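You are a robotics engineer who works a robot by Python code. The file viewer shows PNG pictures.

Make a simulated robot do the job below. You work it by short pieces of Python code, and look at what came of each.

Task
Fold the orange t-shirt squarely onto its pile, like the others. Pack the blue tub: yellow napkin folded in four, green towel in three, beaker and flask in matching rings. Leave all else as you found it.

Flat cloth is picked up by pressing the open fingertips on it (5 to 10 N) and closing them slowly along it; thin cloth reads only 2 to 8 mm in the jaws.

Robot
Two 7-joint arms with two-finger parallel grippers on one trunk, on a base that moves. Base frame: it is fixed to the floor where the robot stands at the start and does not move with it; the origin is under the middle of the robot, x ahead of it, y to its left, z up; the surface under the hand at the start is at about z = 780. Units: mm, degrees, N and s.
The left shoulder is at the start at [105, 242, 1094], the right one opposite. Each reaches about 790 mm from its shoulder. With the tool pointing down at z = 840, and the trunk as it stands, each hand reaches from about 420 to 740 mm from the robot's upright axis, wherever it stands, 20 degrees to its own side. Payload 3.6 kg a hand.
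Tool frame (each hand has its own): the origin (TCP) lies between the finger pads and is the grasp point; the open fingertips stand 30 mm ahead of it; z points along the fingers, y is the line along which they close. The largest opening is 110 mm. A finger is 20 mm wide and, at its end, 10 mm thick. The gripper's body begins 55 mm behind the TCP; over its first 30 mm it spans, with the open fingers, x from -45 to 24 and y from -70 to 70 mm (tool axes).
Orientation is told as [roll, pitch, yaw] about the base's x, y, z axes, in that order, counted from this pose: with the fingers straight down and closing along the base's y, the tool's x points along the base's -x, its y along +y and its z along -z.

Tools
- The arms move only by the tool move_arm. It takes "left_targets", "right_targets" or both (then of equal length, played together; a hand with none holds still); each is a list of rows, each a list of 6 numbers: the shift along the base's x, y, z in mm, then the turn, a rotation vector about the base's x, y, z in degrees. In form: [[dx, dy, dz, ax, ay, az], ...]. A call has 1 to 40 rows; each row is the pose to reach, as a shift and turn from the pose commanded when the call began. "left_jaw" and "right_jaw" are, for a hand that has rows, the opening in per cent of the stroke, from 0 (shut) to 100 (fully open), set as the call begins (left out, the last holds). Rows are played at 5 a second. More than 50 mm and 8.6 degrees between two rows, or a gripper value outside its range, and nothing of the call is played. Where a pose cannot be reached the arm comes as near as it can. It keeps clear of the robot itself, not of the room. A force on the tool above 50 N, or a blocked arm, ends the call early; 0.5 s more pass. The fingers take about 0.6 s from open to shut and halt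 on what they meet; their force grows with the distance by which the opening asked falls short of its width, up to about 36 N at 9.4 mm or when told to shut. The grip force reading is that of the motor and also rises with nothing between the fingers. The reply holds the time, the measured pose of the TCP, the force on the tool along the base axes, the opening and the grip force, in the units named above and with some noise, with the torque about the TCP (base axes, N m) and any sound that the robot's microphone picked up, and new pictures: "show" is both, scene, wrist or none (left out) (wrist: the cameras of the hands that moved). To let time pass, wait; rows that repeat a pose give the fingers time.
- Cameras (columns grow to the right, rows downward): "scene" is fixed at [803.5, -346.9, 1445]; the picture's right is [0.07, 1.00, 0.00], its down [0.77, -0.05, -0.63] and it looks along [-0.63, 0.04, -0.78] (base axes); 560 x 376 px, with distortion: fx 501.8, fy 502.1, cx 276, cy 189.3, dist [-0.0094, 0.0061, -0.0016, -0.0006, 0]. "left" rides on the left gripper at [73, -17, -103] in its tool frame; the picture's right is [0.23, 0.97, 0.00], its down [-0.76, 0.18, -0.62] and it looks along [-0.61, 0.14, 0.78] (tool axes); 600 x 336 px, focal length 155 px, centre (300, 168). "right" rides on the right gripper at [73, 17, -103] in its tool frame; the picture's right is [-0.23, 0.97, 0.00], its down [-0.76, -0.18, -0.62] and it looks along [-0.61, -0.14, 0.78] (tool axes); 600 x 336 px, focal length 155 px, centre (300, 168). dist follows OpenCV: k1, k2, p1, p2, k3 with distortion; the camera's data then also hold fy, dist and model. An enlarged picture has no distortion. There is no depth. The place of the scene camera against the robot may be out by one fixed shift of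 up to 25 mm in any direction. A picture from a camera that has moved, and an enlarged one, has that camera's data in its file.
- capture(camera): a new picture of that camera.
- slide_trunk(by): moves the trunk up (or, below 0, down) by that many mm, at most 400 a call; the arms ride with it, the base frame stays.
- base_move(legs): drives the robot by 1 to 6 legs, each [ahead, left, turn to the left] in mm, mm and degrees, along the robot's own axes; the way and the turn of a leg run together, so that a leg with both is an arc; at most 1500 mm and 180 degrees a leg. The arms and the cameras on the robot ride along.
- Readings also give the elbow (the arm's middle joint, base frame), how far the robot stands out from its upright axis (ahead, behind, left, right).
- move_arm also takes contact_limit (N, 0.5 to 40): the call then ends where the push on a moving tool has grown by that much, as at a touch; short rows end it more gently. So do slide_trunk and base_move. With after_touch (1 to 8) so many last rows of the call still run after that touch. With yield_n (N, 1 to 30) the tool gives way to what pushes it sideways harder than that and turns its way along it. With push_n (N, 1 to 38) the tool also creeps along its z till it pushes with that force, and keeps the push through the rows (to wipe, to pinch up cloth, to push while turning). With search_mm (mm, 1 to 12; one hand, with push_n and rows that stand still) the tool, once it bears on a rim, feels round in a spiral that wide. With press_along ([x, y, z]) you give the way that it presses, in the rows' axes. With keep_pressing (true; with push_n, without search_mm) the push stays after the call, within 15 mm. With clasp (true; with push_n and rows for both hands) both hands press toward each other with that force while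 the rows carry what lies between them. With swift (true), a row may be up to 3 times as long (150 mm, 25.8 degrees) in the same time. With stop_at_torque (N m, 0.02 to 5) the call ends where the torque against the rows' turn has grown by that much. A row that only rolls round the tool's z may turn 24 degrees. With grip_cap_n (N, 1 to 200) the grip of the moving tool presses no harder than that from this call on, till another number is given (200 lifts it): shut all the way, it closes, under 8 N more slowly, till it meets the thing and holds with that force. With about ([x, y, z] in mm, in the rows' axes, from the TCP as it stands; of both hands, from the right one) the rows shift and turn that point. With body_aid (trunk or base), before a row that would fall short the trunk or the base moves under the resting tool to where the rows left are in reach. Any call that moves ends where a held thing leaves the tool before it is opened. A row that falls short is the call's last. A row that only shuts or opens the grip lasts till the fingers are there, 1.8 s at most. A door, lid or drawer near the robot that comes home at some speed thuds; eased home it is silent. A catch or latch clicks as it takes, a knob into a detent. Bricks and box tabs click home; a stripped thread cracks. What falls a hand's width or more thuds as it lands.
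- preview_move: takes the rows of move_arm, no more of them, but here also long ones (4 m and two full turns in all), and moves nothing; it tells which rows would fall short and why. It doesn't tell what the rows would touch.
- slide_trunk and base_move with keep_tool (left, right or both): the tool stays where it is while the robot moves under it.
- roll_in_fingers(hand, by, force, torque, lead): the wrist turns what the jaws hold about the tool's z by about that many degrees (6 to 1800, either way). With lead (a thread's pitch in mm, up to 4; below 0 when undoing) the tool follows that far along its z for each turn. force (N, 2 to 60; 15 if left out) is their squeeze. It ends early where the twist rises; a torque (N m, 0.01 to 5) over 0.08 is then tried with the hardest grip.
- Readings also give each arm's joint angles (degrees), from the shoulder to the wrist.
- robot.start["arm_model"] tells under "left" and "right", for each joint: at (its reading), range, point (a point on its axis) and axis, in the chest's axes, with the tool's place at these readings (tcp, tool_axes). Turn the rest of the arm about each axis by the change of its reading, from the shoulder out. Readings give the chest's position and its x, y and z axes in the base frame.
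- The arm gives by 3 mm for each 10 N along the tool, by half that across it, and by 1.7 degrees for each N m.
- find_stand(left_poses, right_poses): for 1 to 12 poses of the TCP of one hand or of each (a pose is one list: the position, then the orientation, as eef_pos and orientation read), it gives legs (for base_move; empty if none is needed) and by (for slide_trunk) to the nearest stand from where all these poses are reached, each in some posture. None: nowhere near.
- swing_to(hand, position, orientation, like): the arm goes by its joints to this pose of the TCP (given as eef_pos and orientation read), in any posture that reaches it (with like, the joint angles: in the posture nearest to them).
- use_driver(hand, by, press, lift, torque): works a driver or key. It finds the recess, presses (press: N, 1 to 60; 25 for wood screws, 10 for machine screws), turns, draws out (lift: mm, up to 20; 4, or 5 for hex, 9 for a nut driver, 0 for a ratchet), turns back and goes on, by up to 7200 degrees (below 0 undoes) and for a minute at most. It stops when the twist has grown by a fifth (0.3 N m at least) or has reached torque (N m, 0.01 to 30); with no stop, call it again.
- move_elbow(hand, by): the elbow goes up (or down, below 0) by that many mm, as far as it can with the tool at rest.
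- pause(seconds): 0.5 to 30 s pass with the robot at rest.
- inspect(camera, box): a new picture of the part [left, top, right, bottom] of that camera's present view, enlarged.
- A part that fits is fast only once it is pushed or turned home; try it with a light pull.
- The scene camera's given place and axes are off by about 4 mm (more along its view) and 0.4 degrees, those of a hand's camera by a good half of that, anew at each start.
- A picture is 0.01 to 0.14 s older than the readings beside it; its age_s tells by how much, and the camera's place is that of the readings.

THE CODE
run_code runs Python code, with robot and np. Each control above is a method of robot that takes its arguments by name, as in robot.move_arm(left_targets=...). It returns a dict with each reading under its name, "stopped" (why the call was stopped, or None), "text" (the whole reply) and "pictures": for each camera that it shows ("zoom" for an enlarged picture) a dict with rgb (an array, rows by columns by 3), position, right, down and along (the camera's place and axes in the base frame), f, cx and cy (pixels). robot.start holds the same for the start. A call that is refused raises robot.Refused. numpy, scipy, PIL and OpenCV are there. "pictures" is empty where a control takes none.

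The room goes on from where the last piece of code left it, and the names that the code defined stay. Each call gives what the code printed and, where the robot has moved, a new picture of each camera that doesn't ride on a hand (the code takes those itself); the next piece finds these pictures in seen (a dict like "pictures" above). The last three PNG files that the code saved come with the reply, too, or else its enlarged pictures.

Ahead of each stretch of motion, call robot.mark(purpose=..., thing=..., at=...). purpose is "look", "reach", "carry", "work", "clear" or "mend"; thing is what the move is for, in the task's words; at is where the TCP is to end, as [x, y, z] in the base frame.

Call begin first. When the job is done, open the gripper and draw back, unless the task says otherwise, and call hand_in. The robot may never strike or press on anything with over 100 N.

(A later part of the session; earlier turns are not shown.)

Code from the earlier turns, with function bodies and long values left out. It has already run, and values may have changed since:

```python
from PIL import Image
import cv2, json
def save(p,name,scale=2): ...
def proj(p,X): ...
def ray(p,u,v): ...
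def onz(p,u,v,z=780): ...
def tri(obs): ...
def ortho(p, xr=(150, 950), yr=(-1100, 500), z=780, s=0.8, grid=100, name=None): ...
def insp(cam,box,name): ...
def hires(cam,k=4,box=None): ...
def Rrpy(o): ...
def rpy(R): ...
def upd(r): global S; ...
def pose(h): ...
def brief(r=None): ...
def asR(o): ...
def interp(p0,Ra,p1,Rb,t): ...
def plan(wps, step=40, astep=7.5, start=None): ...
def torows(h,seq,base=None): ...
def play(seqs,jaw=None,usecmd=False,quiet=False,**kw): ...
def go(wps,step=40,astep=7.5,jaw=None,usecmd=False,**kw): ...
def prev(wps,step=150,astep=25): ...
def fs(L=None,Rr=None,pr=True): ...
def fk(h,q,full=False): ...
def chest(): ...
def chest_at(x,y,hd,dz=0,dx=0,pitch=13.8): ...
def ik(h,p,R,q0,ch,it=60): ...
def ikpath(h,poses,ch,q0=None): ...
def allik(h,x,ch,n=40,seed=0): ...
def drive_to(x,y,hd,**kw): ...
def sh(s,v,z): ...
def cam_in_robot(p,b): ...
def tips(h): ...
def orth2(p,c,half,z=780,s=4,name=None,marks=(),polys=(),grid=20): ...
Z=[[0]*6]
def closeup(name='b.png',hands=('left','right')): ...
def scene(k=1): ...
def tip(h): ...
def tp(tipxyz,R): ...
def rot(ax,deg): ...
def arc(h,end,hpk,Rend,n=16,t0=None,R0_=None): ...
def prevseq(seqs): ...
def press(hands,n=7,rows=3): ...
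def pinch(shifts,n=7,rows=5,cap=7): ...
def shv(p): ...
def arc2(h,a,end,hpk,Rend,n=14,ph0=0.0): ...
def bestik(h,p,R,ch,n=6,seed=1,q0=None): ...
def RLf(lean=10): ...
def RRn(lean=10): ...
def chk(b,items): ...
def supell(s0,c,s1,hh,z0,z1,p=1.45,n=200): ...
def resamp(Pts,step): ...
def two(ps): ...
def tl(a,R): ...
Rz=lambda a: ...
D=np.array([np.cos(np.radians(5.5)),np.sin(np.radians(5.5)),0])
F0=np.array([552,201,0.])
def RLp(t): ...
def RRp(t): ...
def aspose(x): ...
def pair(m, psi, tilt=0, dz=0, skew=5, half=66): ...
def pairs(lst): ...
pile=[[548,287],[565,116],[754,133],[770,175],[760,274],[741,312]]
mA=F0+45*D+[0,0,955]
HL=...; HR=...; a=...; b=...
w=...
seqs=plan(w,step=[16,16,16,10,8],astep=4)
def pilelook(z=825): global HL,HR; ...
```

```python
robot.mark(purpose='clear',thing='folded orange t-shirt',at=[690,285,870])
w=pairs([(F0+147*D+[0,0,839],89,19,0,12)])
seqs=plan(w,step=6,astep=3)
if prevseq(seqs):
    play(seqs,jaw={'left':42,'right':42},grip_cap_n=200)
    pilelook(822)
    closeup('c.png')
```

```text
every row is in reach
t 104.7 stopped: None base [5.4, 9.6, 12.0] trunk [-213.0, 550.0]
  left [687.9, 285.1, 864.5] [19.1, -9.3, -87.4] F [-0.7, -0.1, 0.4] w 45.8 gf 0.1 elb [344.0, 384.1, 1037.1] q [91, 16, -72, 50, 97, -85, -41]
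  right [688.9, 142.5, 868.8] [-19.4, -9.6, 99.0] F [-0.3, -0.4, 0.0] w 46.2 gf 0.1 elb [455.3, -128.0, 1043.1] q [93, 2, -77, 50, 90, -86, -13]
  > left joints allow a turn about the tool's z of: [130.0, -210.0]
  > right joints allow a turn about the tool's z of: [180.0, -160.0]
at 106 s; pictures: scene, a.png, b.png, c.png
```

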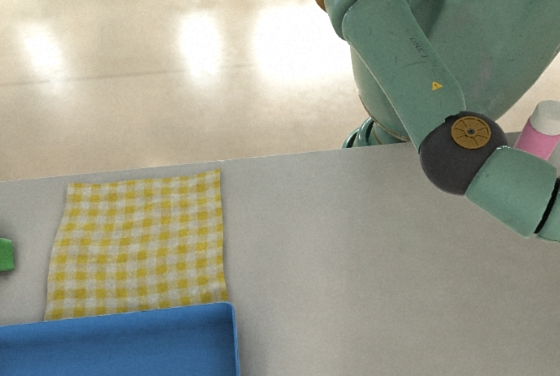

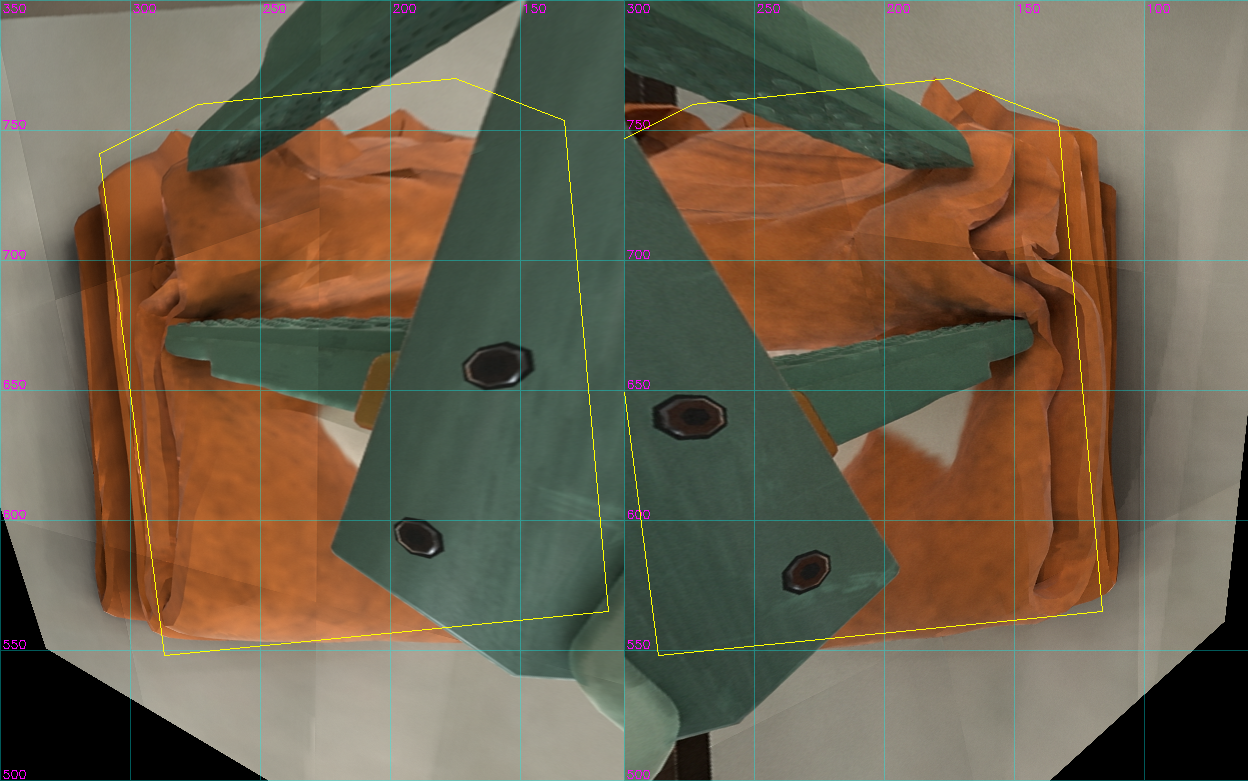

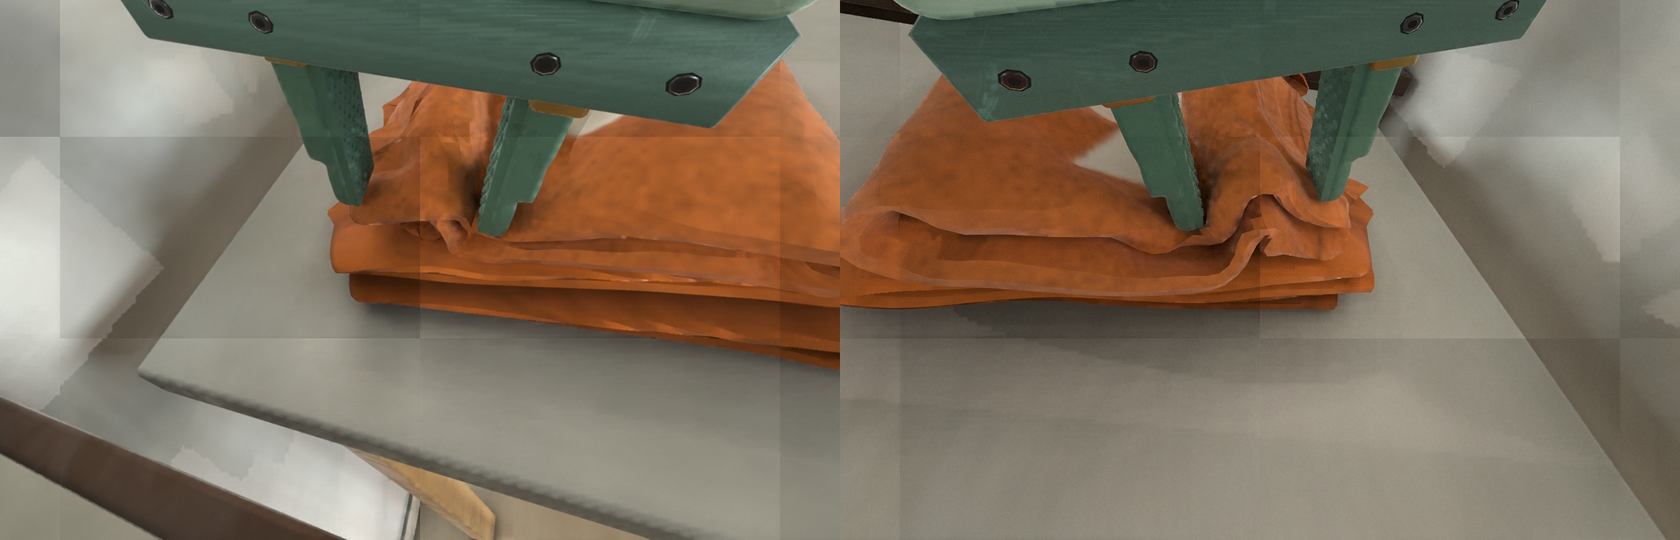

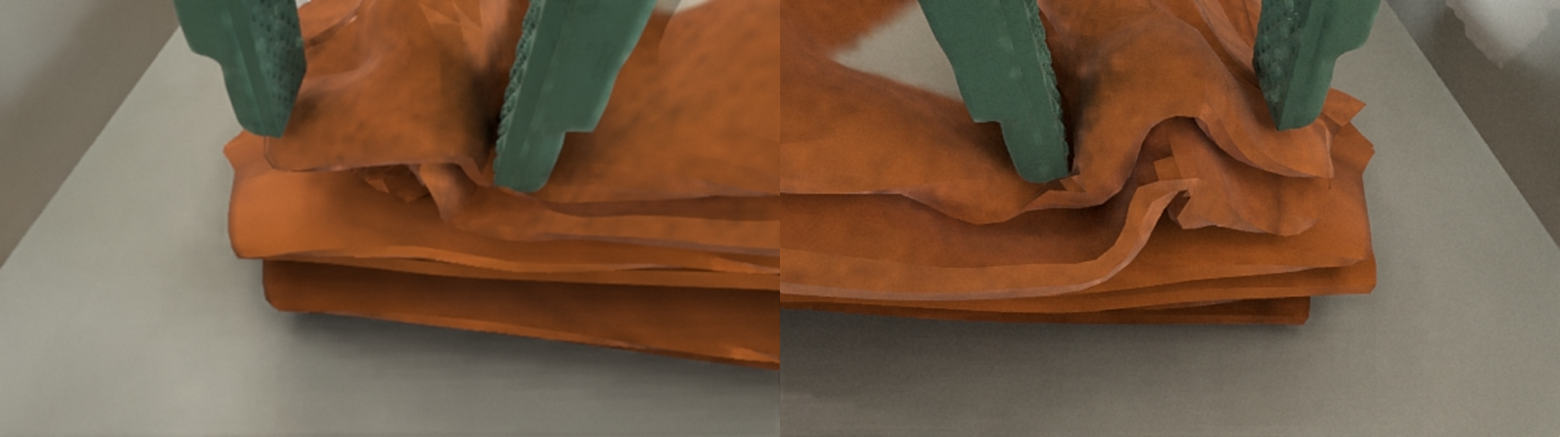

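```python
w={'left':[tp(tip('left')+[-4,2,35],RLp(19)),tp([668,290,925],RLp(12))],'right':[tp(tip('right')+[-4,-2,35],RRp(19)),tp([670,128,925],RRp(12))]}
seqs=plan(w,step=[14,28])
if prevseq(seqs):
    play(seqs)
    pilelook(830)
    closeup('c.png')
```

```text
every row is in reach
t 108.2 stopped: None base [5.4, 9.6, 12.0] trunk [-213.0, 550.0]
  left [661.8, 295.2, 953.4] [12.6, -9.7, -86.8] F [-0.7, -0.2, 0.0] w 45.8 gf 0.1 elb [342.8, 397.9, 1083.0] q [100, 18, -70, 53, 112, -105, -32]
  right [665.3, 122.2, 953.2] [-12.0, -9.5, 97.5] F [0.6, -0.2, -0.6] w 46.0 gf 0.0 elb [464.0, -145.9, 1085.0] q [100, 5, -73, 56, 107, -105, -3]
  > left joints allow a turn about the tool's z of: [140.0, -230.0]
  > right joints allow a turn about the tool's z of: [180.0, -170.0]
at 108 s; pictures: scene, a.png, b.png, c.png
```

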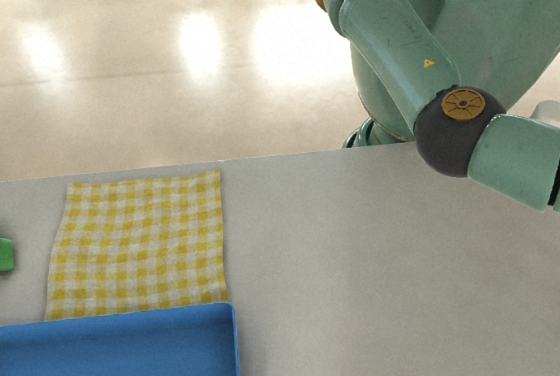

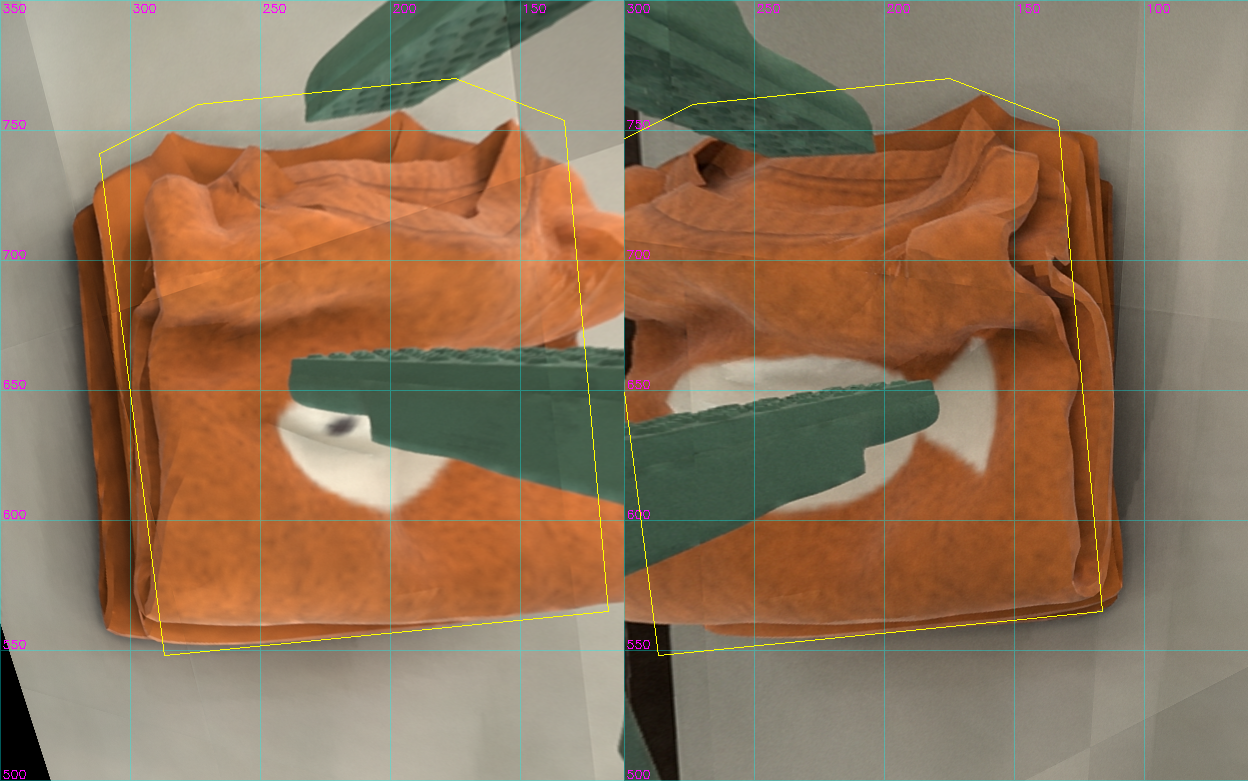

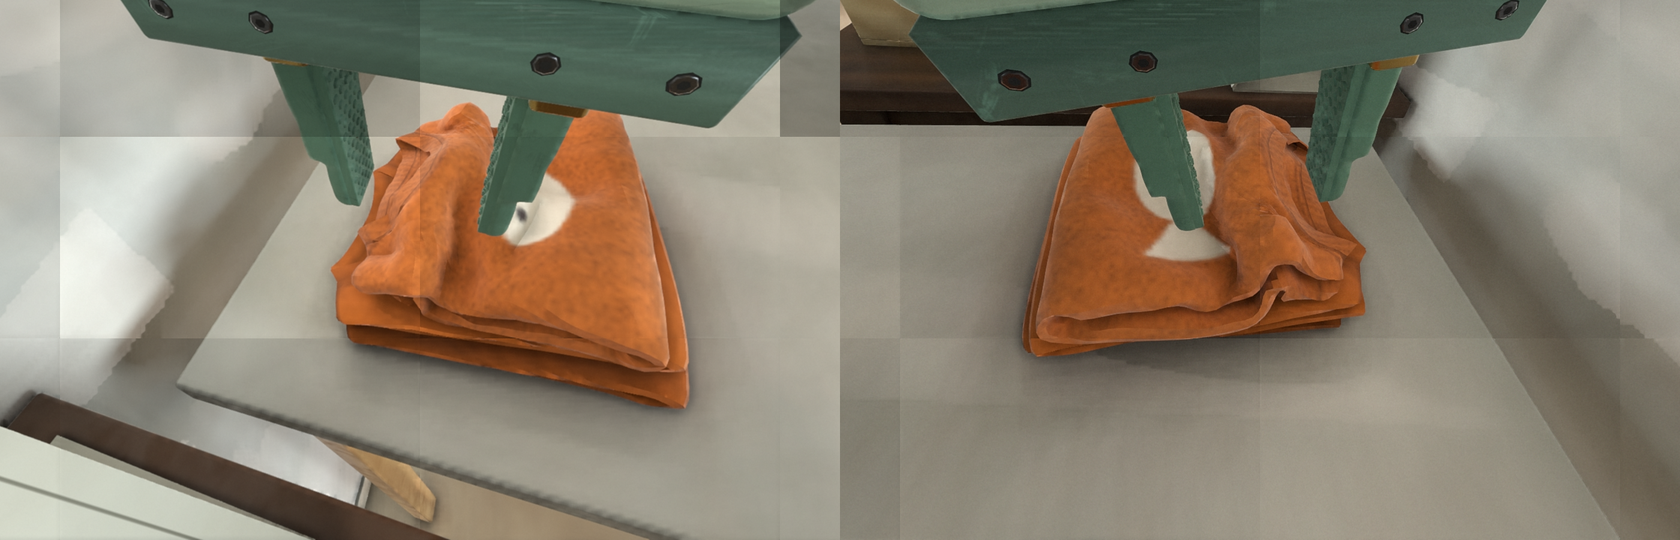

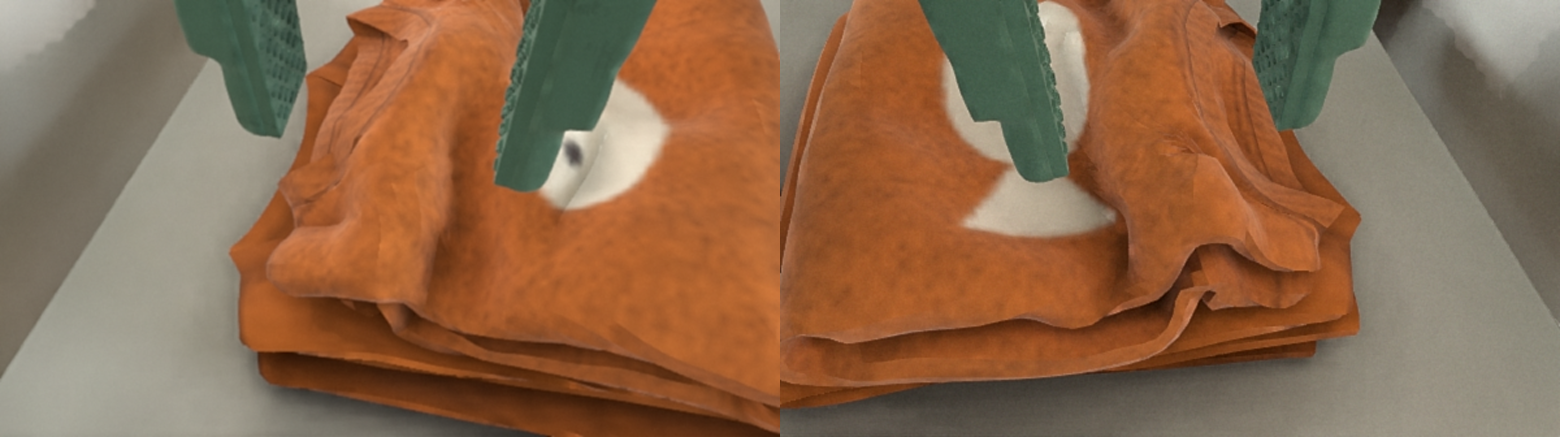

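```python
def zoomat(h,X,half=28):
    p=robot.capture(camera=h)['pictures'][h]; (u,v),_=proj(p,X)
    H,W=p['rgb'].shape[:2]
    l=np.clip(u-half*W/H,0,W-2*half*W/H); t=np.clip(v-half,0,H-2*half)
    return robot.inspect(camera=h,box=[float(l),float(t),float(l+2*half*W/H),float(t+2*half)])['pictures']['zoom']
za=zoomat('left',[705,290,825],22); zb=zoomat('right',[710,135,830],22)
Image.fromarray(np.hstack([za['rgb'][::-1,::-1],zb['rgb'][::-1,::-1]])).resize((1800,504),Image.LANCZOS).save('a.png')
# heights from the two hand cameras
def tri_o(pa,A,pb,B,z):
    return tri([(pa,*proj(pa,[A[0],A[1],z])[0]),(pb,*proj(pb,[B[0],B[1],z])[0])])
f=lambda u,v,y0:(800-v/2.6,y0-u/2.6)
print('right neck point',tri_o(HL,f(513,120,350),HR,f(978-624,108,300),830))
print('pile neck point',tri_o(HL,f(403,111,350),HR,f(985-624,94,300),830))
print('left neck point',tri_o(HL,f(252,147,350),HR,f(722-624,140,300),830))
```

```text
right neck point (array([752.13257593, 158.77954728, 836.56530598]), [array([3.7, 1.8]), array([ 5.2, -1.9])])
pile neck point (array([774.66459352, 174.26003822, 808.20247844]), [array([3.5, 1.7]), array([ 4.4, -1.6])])
left neck point (array([741.98660815, 255.85381653, 835.03935727]), [array([3. , 1.4]), array([ 2.5, -0.9])])
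at 108 s; pictures: a.png
```

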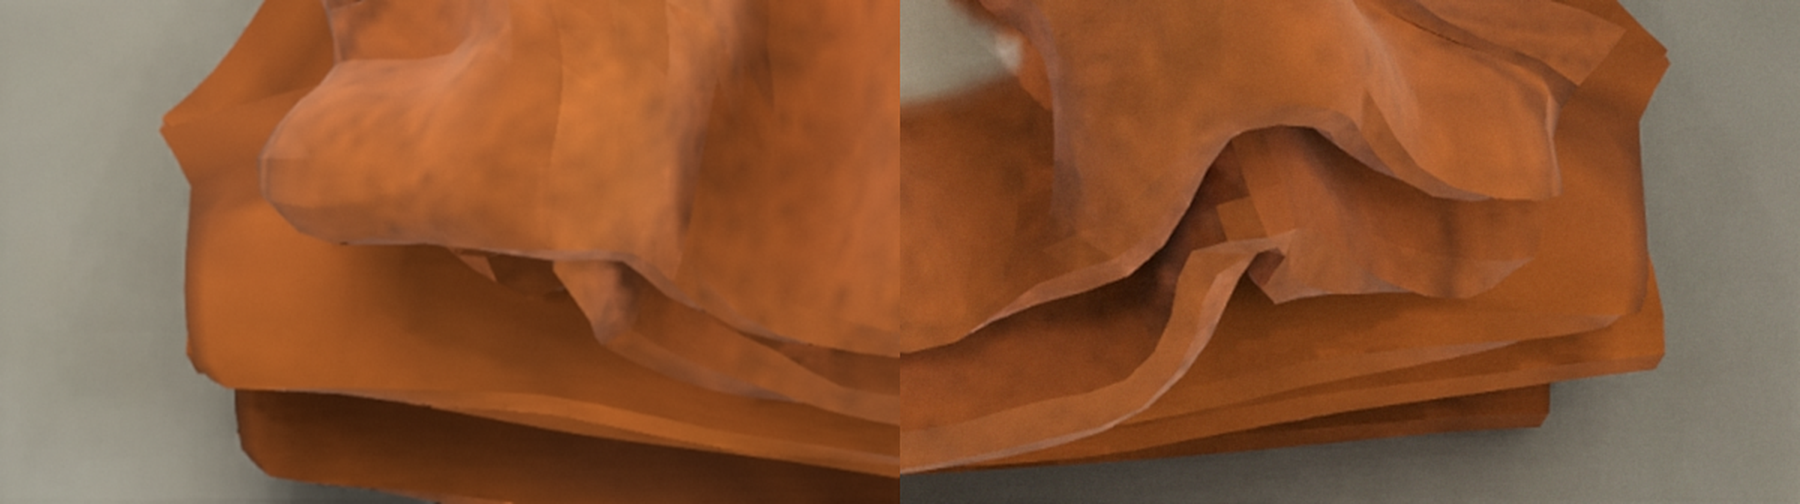

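```python
robot.mark(purpose='work',thing='orange t-shirt, smooth it on the pile',at=[735,283,848])
RLs,RRs=RLp(33),RRp(33)
aL=np.array([725,277,832.]); aR=np.array([736,150,838.])
w={'left':[tp(aL+[-4,0,36],RLs),tp(aL,RLs)],'right':[tp(aR+[-4,0,36],RRs),tp(aR,RRs)]}
wfull={'left':w['left']+[tp(aL+28*D-[0,0,12],RLs)],'right':w['right']+[tp(aR+28*D-[0,0,12],RRs)]}
if prevseq(plan(wfull,step=25)):
    go(w,step=[25,12],jaw={'left':0,'right':0},quiet=True)
    r=upd(robot.move_arm(left_targets=Z*3,right_targets=Z*3,push_n=3,press_along=[0,0,-1])); brief(r)
    print(tip('left'),tip('right'))
    closeup('c.png')
```

```text
every row is in reach
t 111.3 stopped: None base [5.4, 9.6, 12.0] trunk [-213.0, 550.0]
  left [708.3, 280.3, 854.8] [33.4, -8.4, -89.9] F [-0.2, 0.0, 0.8] w 0.0 gf 19.9 elb [331.1, 401.1, 1016.1] q [87, 20, -73, 59, 81, -68, -41]
  right [719.9, 142.8, 860.3] [-33.5, -8.4, 101.1] F [0.4, -0.5, 0.2] w 0.0 gf 27.8 elb [454.9, -138.1, 1031.1] q [91, 4, -81, 54, 73, -73, -12]
  > left joints allow a turn about the tool's z of: [130.0, -220.0]
  > right joints allow a turn about the tool's z of: [190.0, -160.0]
[724.82078271 276.67011553 830.0232432 ] [735.44478049 149.5739309  835.55179482]
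at 112 s; pictures: scene, c.png
```

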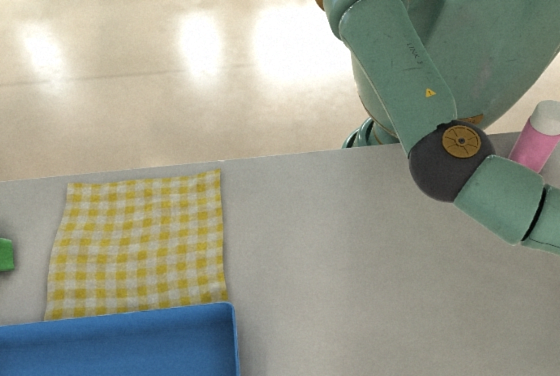

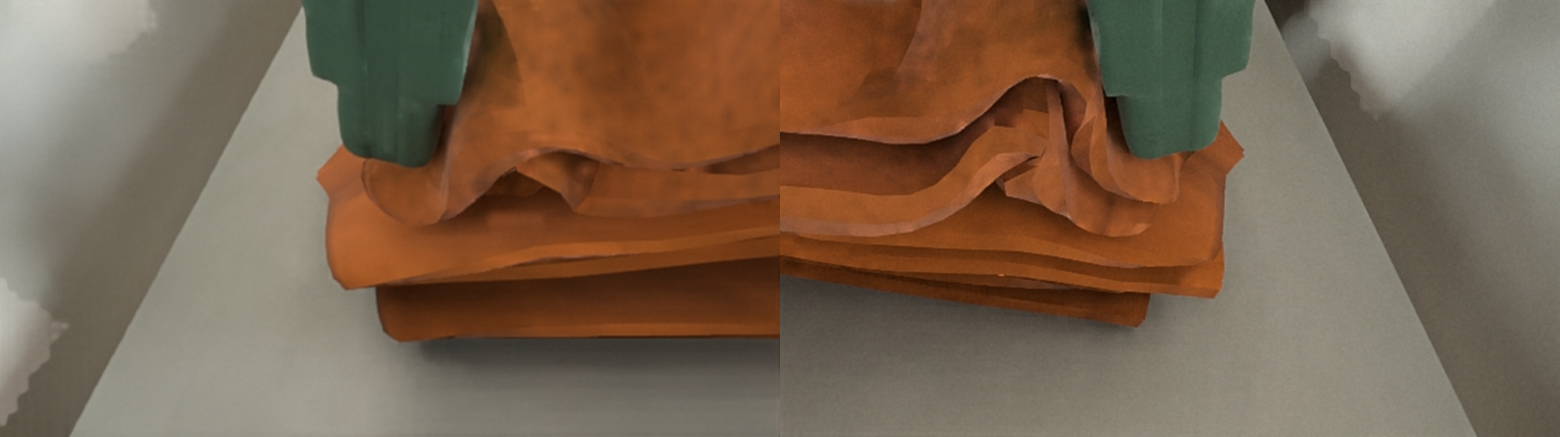

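```python
rows=Z*4+[np.r_[D*26*(k+1)/7,0,0,0].round(2).tolist() for k in range(7)]
r=upd(robot.move_arm(left_targets=rows,right_targets=rows,push_n=3,press_along=[0,0,-1])); brief(r)
print(tip('left'),tip('right'))
pilelook(825); closeup('c.png')
```

```text
t 118.2 stopped: None base [5.4, 9.6, 12.0] trunk [-213.0, 550.0]
  left [734.0, 282.7, 848.5] [33.3, -8.4, -89.9] F [-0.3, -0.4, 0.4] w 0.0 gf 19.5 elb [347.0, 366.0, 1020.1] q [88, 13, -71, 44, 83, -65, -51]
  right [745.6, 145.4, 851.8] [-33.3, -8.5, 101.1] F [-0.1, -0.6, 0.0] w 0.0 gf 27.7 elb [446.2, -105.0, 1033.0] q [91, -3, -79, 38, 74, -67, -23]
  > left joints allow a turn about the tool's z of: [120.0, -220.0]
  > right joints allow a turn about the tool's z of: [200.0, -150.0]
[750.47705245 279.06583421 823.69476705] [761.04903588 152.20784116 827.00119783]
at 119 s; pictures: scene, a.png, b.png, c.png
```

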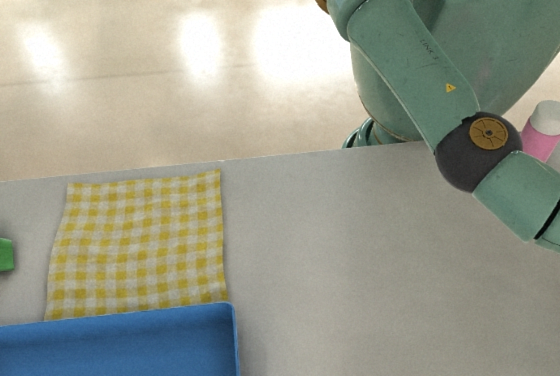

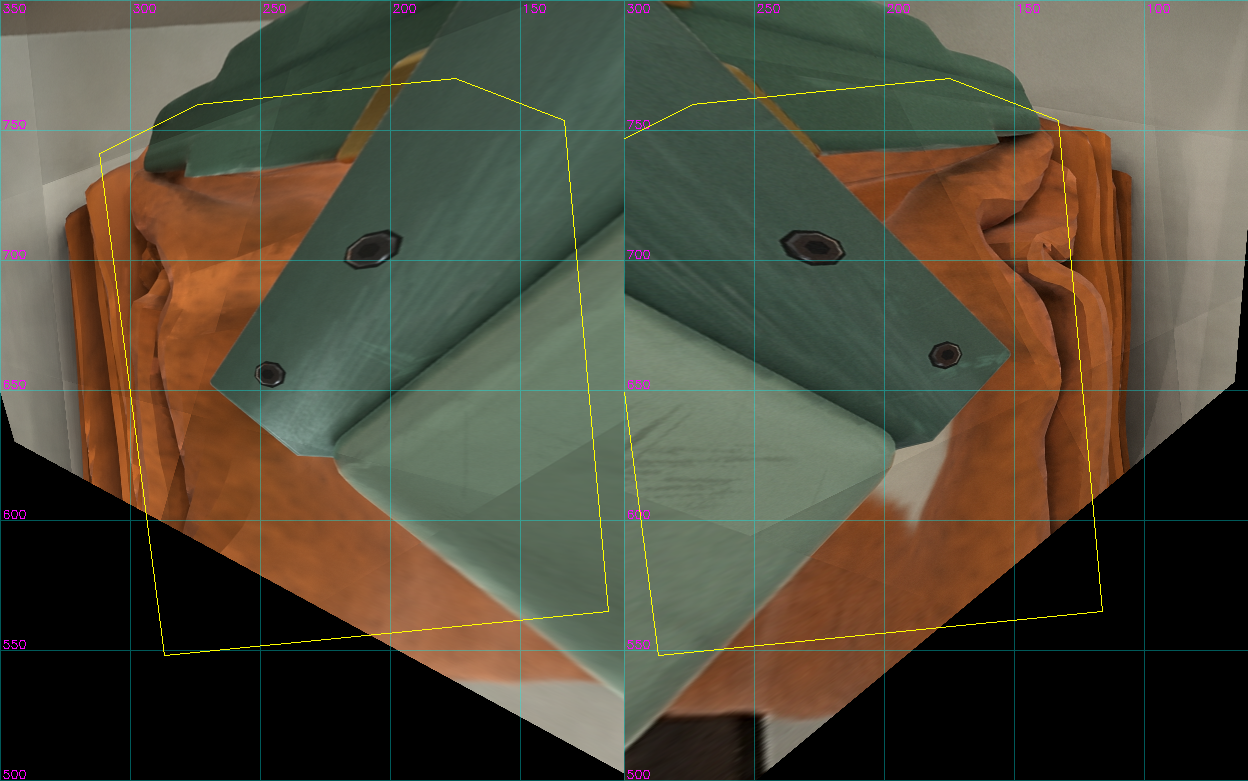

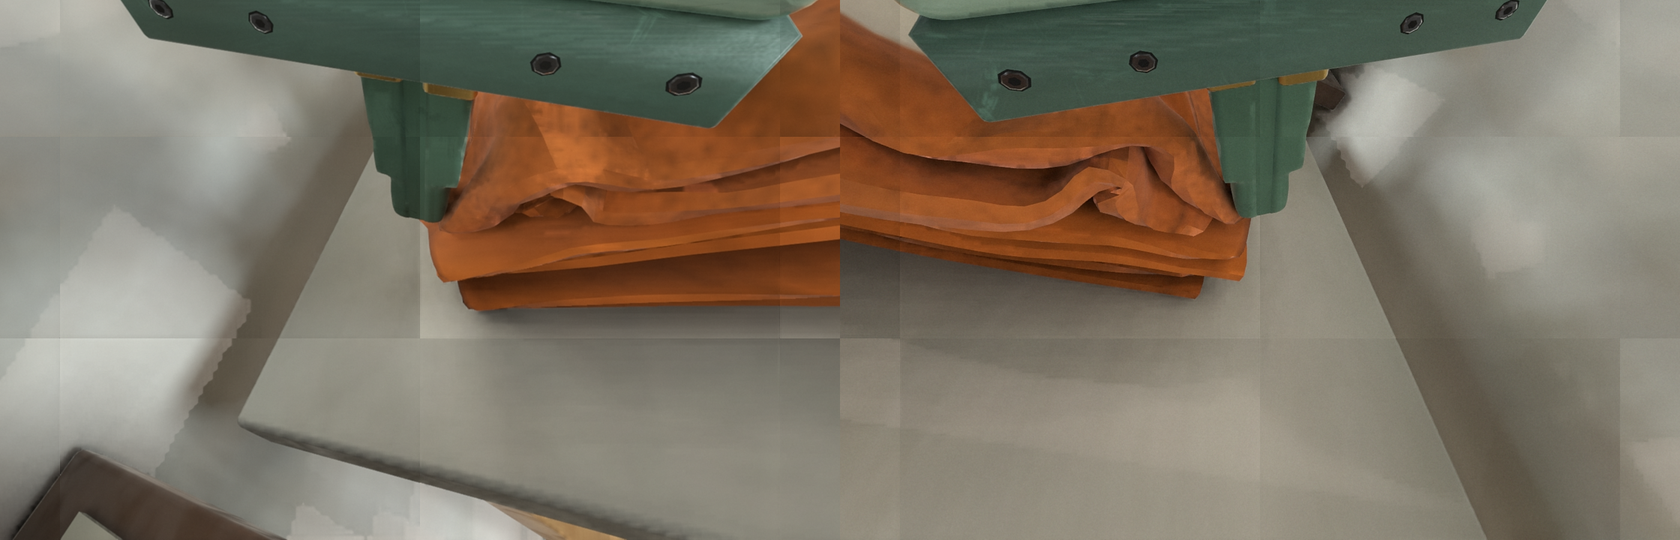

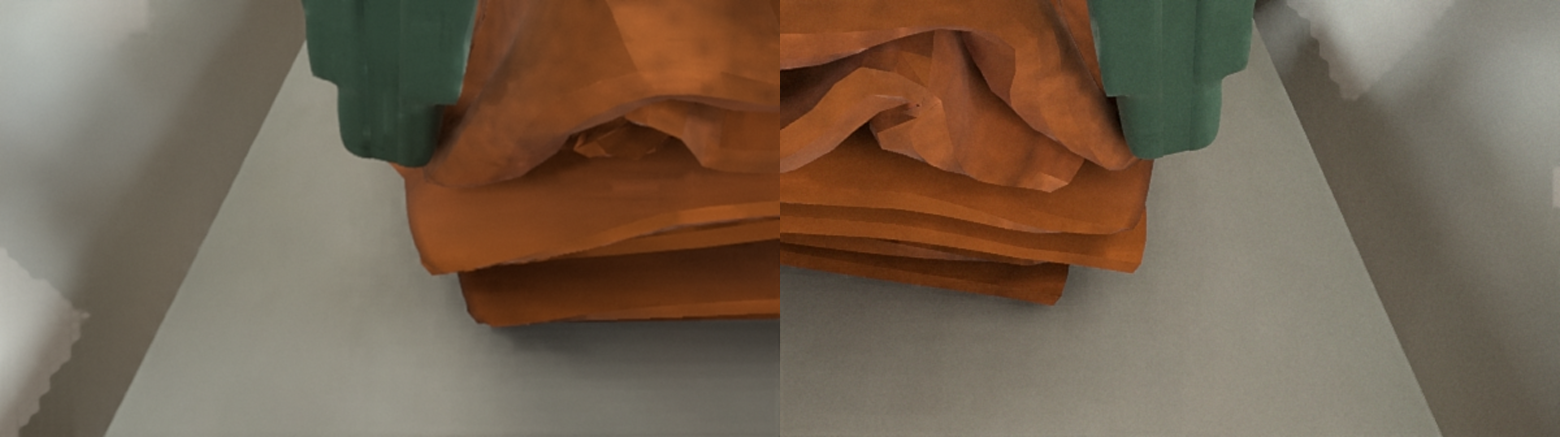

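```python
robot.mark(purpose='clear',thing='orange t-shirt on the pile',at=[610,320,990])
w={'left':[tp(tip('left')+[0,3,40],RLp(28)),tp([660,300,930],RLp(14)),tp([585,300,965],RLp(5))],'right':[tp(tip('right')+[0,-3,40],RRp(28)),tp([665,115,930],RRp(14)),tp([595,100,965],RRp(5))]}
seqs=plan(w,step=[16,35,35])
if prevseq(seqs):
    play(seqs,jaw={'left':10,'right':10})
    pilelook(835)
    HLp,HRp=HL,HR
```

```text
every row is in reach
t 121.1 stopped: None base [5.4, 9.6, 12.0] trunk [-213.0, 550.0]
  left [582.7, 305.4, 994.5] [5.2, -9.9, -85.2] F [-0.5, -0.1, 0.1] w 11.0 gf 0.1 elb [308.9, 454.1, 1103.3] q [104, 31, -73, 74, 130, -119, -13]
  right [593.0, 94.2, 994.1] [-5.3, -9.9, 96.3] F [0.7, -0.8, -0.7] w 11.0 gf 0.1 elb [470.0, -197.8, 1105.9] q [104, 15, -74, 77, 124, -116, 16]
  > left joints allow a turn about the tool's z of: [180.0, -220.0]
  > right joints allow a turn about the tool's z of: [190.0, -210.0]
at 121 s; pictures: scene, a.png, b.png
```

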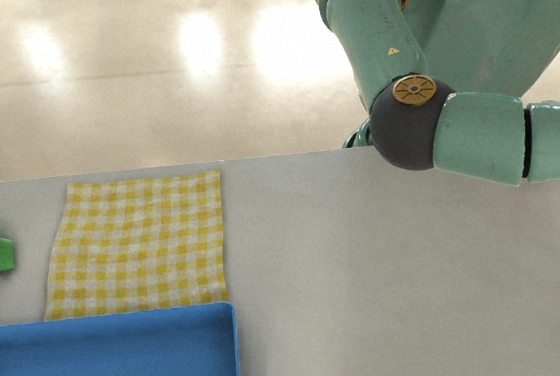

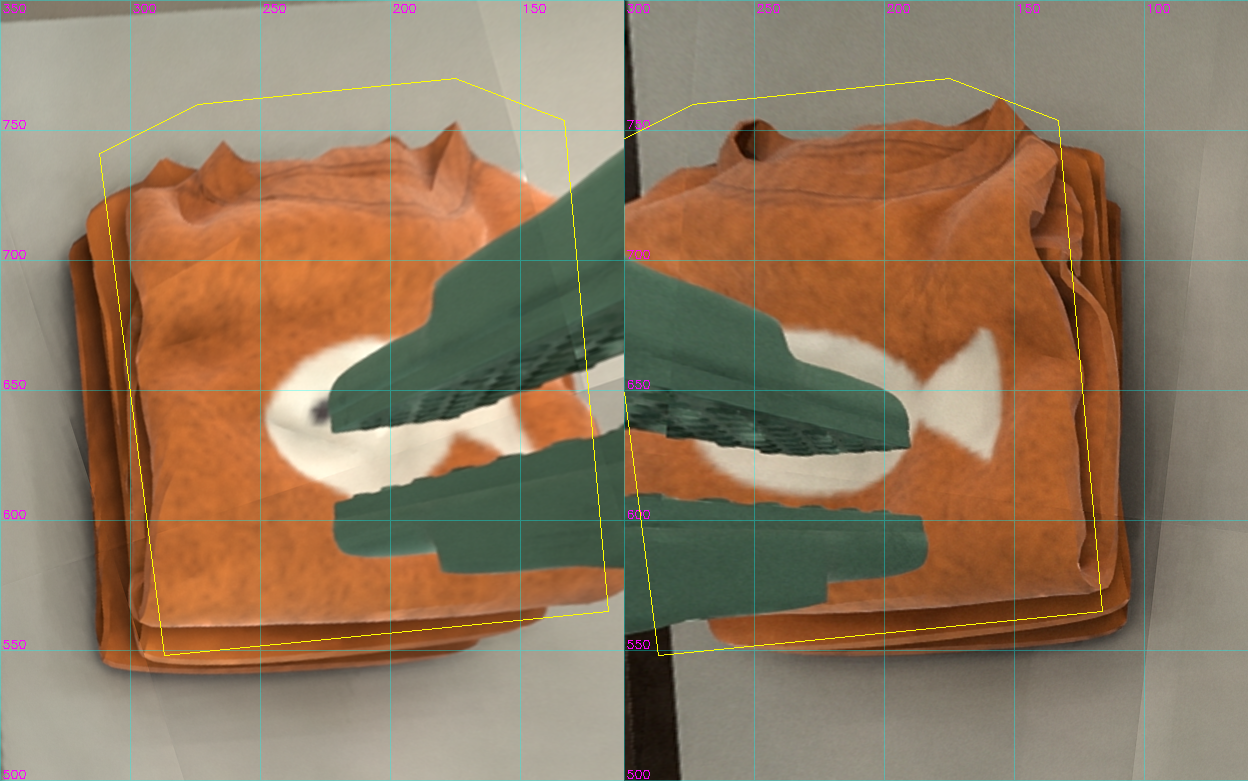

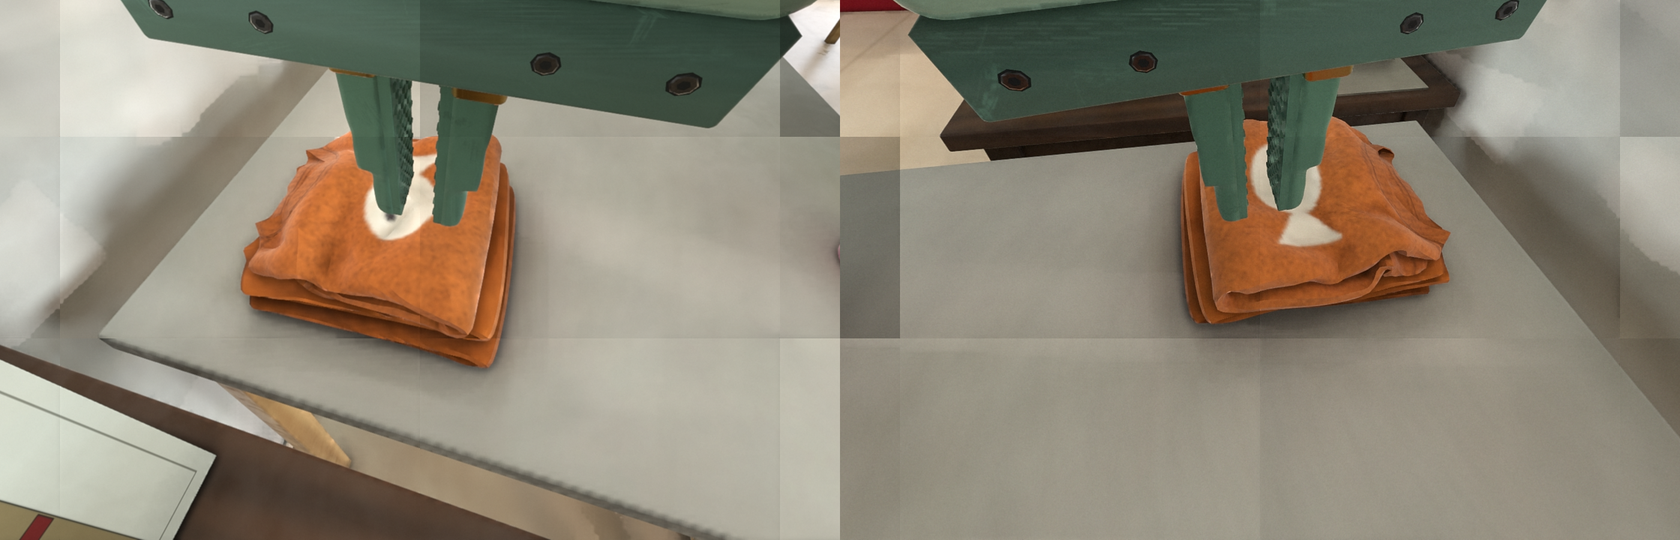

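```python
import matplotlib; matplotlib.use('Agg'); import matplotlib.pyplot as plt
def sweep(pa,pb,xr,yr,zs,s=1.5,win=21,dxs=(0,)):
    def hp(im):
        g=cv2.cvtColor(im,cv2.COLOR_RGB2GRAY).astype('f4'); g=np.log(g+10); return cv2.GaussianBlur(g,(0,0),1)-cv2.GaussianBlur(g,(0,0),6)
    best=None
    for dx in dxs:
        q=dict(pb); q['position']=pb['position']+np.array(dx)*np.array([1,0,0]) if np.isscalar(dx) else pb['position']+np.array(dx)
        C=[]
        for z in zs:
            a=hp(ortho(pa,xr,yr,z,s,0)); b=hp(ortho(q,xr,yr,z,s,0)); B=lambda x:cv2.blur(x,(win,win))
            C.append((B(a*b)-B(a)*B(b))/np.sqrt((B(a*a)-B(a)**2+1e-6)*(B(b*b)-B(b)**2+1e-6)))
        C=np.array(C); sc_=np.mean(np.maximum(C.max(0),0)**3)
        if best is None or sc_>best[0]: best=(sc_,dx,np.array(zs)[C.argmax(0)],C.max(0))
    return best
try:
    b=sweep(HLp,HRp,(540,780),(110,320),np.arange(805,880,1.5),win=31,dxs=range(-10,1,1))
    print(b[0],b[1])
    plt.figure(figsize=(9,9)); plt.imshow(np.where(b[3]>0.5,b[2],np.nan),extent=[320,110,540,780],cmap='turbo'); plt.colorbar(); plt.savefig('a.png',dpi=90); plt.close()
except Exception as e: print(e)
```

```text
Traceback (most recent call last):
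  File "code52", line 2, in <module>
    import matplotlib; matplotlib.use('Agg'); import matplotlib.pyplot as plt
    ^^^^^^^^^^^^^^^^^
ModuleNotFoundError: No module named 'matplotlib'
at 121 s; pictures: none, as the robot has not moved
```

```python
def sweep(pa,pb,xr,yr,zs,s=1.5,win=21,dxs=(0,)):
    def hp(im):
        g=cv2.cvtColor(im,cv2.COLOR_RGB2GRAY).astype('f4'); g=np.log(g+10); return cv2.GaussianBlur(g,(0,0),1)-cv2.GaussianBlur(g,(0,0),6)
    best=None; A=[hp(ortho(pa,xr,yr,z,s,0)) for z in zs]; B=lambda x:cv2.blur(x,(win,win))
    for dx in dxs:
        q=dict(pb); q['position']=pb['position']+(np.array([dx,0,0]) if np.isscalar(dx) else np.array(dx))
        C=[]
        for a,z in zip(A,zs):
            b=hp(ortho(q,xr,yr,z,s,0))
            C.append((B(a*b)-B(a)*B(b))/np.sqrt(np.maximum(B(a*a)-B(a)**2,1e-6)*np.maximum(B(b*b)-B(b)**2,1e-6)))
        C=np.array(C); sc_=np.mean(np.maximum(C.max(0),0)**3)
        if best is None or sc_>best[0]: best=(sc_,dx,np.array(zs)[C.argmax(0)],C.max(0))
    return best
b=sweep(HLp,HRp,(540,780),(110,320),np.arange(805,880,1.5),win=31,dxs=range(-10,1,1))
print(b[0],b[1])
print('y     ',list(range(300,120,-15)))
for x in range(750,550,-15):
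    print(x,' '.join(('%4.0f'%b[2][int((780-x)*1.5),int((320-y)*1.5)] if b[3][int((780-x)*1.5),int((320-y)*1.5)]>0.5 else '   .') for y in range(300,120,-15)))
```

```text
0.14287922 -8
y      [300, 285, 270, 255, 240, 225, 210, 195, 180, 165, 150, 135]
750  811    .  828  826  871  872  872  874  876  877  877  878
735    .    .    .    .  860  864  835    .    .    .  870    .
720    .    .  841    .    .  874  874    .    .    .  871  871
705    .    .  842    .    .    .  872    .    .    .    .    .
690    .    .    .    .    .  864    .    .    .    .    .    .
675    .    .    .    .    .    .    .    .    .    .    .    .
660    .    .    .    .    .    .    .    .    .    .    .    .
645    .    .    .    .    .    .    .    .    .  856  862    .
630    .    .    .    .    .    .    .    .    .    .    .    .
615    .    .    .    .    .    .    .    .    .    .    .    .
600    .    .    .    .  858    .    .  829    .    .    .    .
585    .    .    .    .    .    .  835    .    .    .    .    .
570    .    .    .  871    .    .    .    .    .    .    .    .
555    .    .    .    .    .    .    .    .    .    .    .    .
at 121 s; pictures: none, as the robot has not moved
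```

```python
robot.mark(purpose='work',thing='orange t-shirt, pat it flat',at=[632,262,860])
RLa=rot(D,-5)@RLp(4); RRa=rot(D,5)@RRp(14)
print(RLa[:,2],RRa[:,2])
w={'left':[tp([630,258,880],RLa),tp([632,252,829],RLa),tp([640,260,872],RLa),tp([690,268,868],rot(D,-5)@RLp(15)),tp([695,266,831],rot(D,-5)@RLp(15)),tp([680,285,900],RLp(12)),tp([585,300,965],RLp(5))],
   'right':[tp([695,140,885],RRa),tp([703,148,835],RRa),tp([690,140,876],RRa),tp([625,150,872],rot(D,5)@RRp(4)),tp([620,156,832],rot(D,5)@RRp(4)),tp([615,130,900],RRp(5)),tp([595,100,965],RRp(5))]}
seqs=plan(w,step=[35,14,22,30,14,30,40])
if prevseq(seqs):
    play(seqs,jaw={'left':12,'right':12})
    pilelook(835)
```

```text
[ 0.09316712 -0.25083509 -0.96353601] [ 0.21258738  0.27792459 -0.93678414]
every row is in reach
t 126.1 stopped: None base [5.4, 9.6, 12.0] trunk [-213.0, 550.0]
  left [580.9, 304.5, 993.7] [5.3, -9.9, -85.6] F [-0.6, 0.0, 0.1] w 12.9 gf 0.0 elb [309.1, 453.8, 1098.1] q [103, 31, -71, 75, 130, -120, -12]
  right [593.1, 95.1, 995.1] [-4.9, -10.0, 96.3] F [0.1, -0.1, -0.1] w 14.1 gf 0.1 elb [470.2, -195.1, 1102.1] q [103, 14, -73, 76, 124, -118, 16]
  > left joints allow a turn about the tool's z of: [180.0, -220.0]
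  > right joints allow a turn about the tool's z of: [190.0, -210.0]
at 126 s; pictures: scene, a.png, b.png
```

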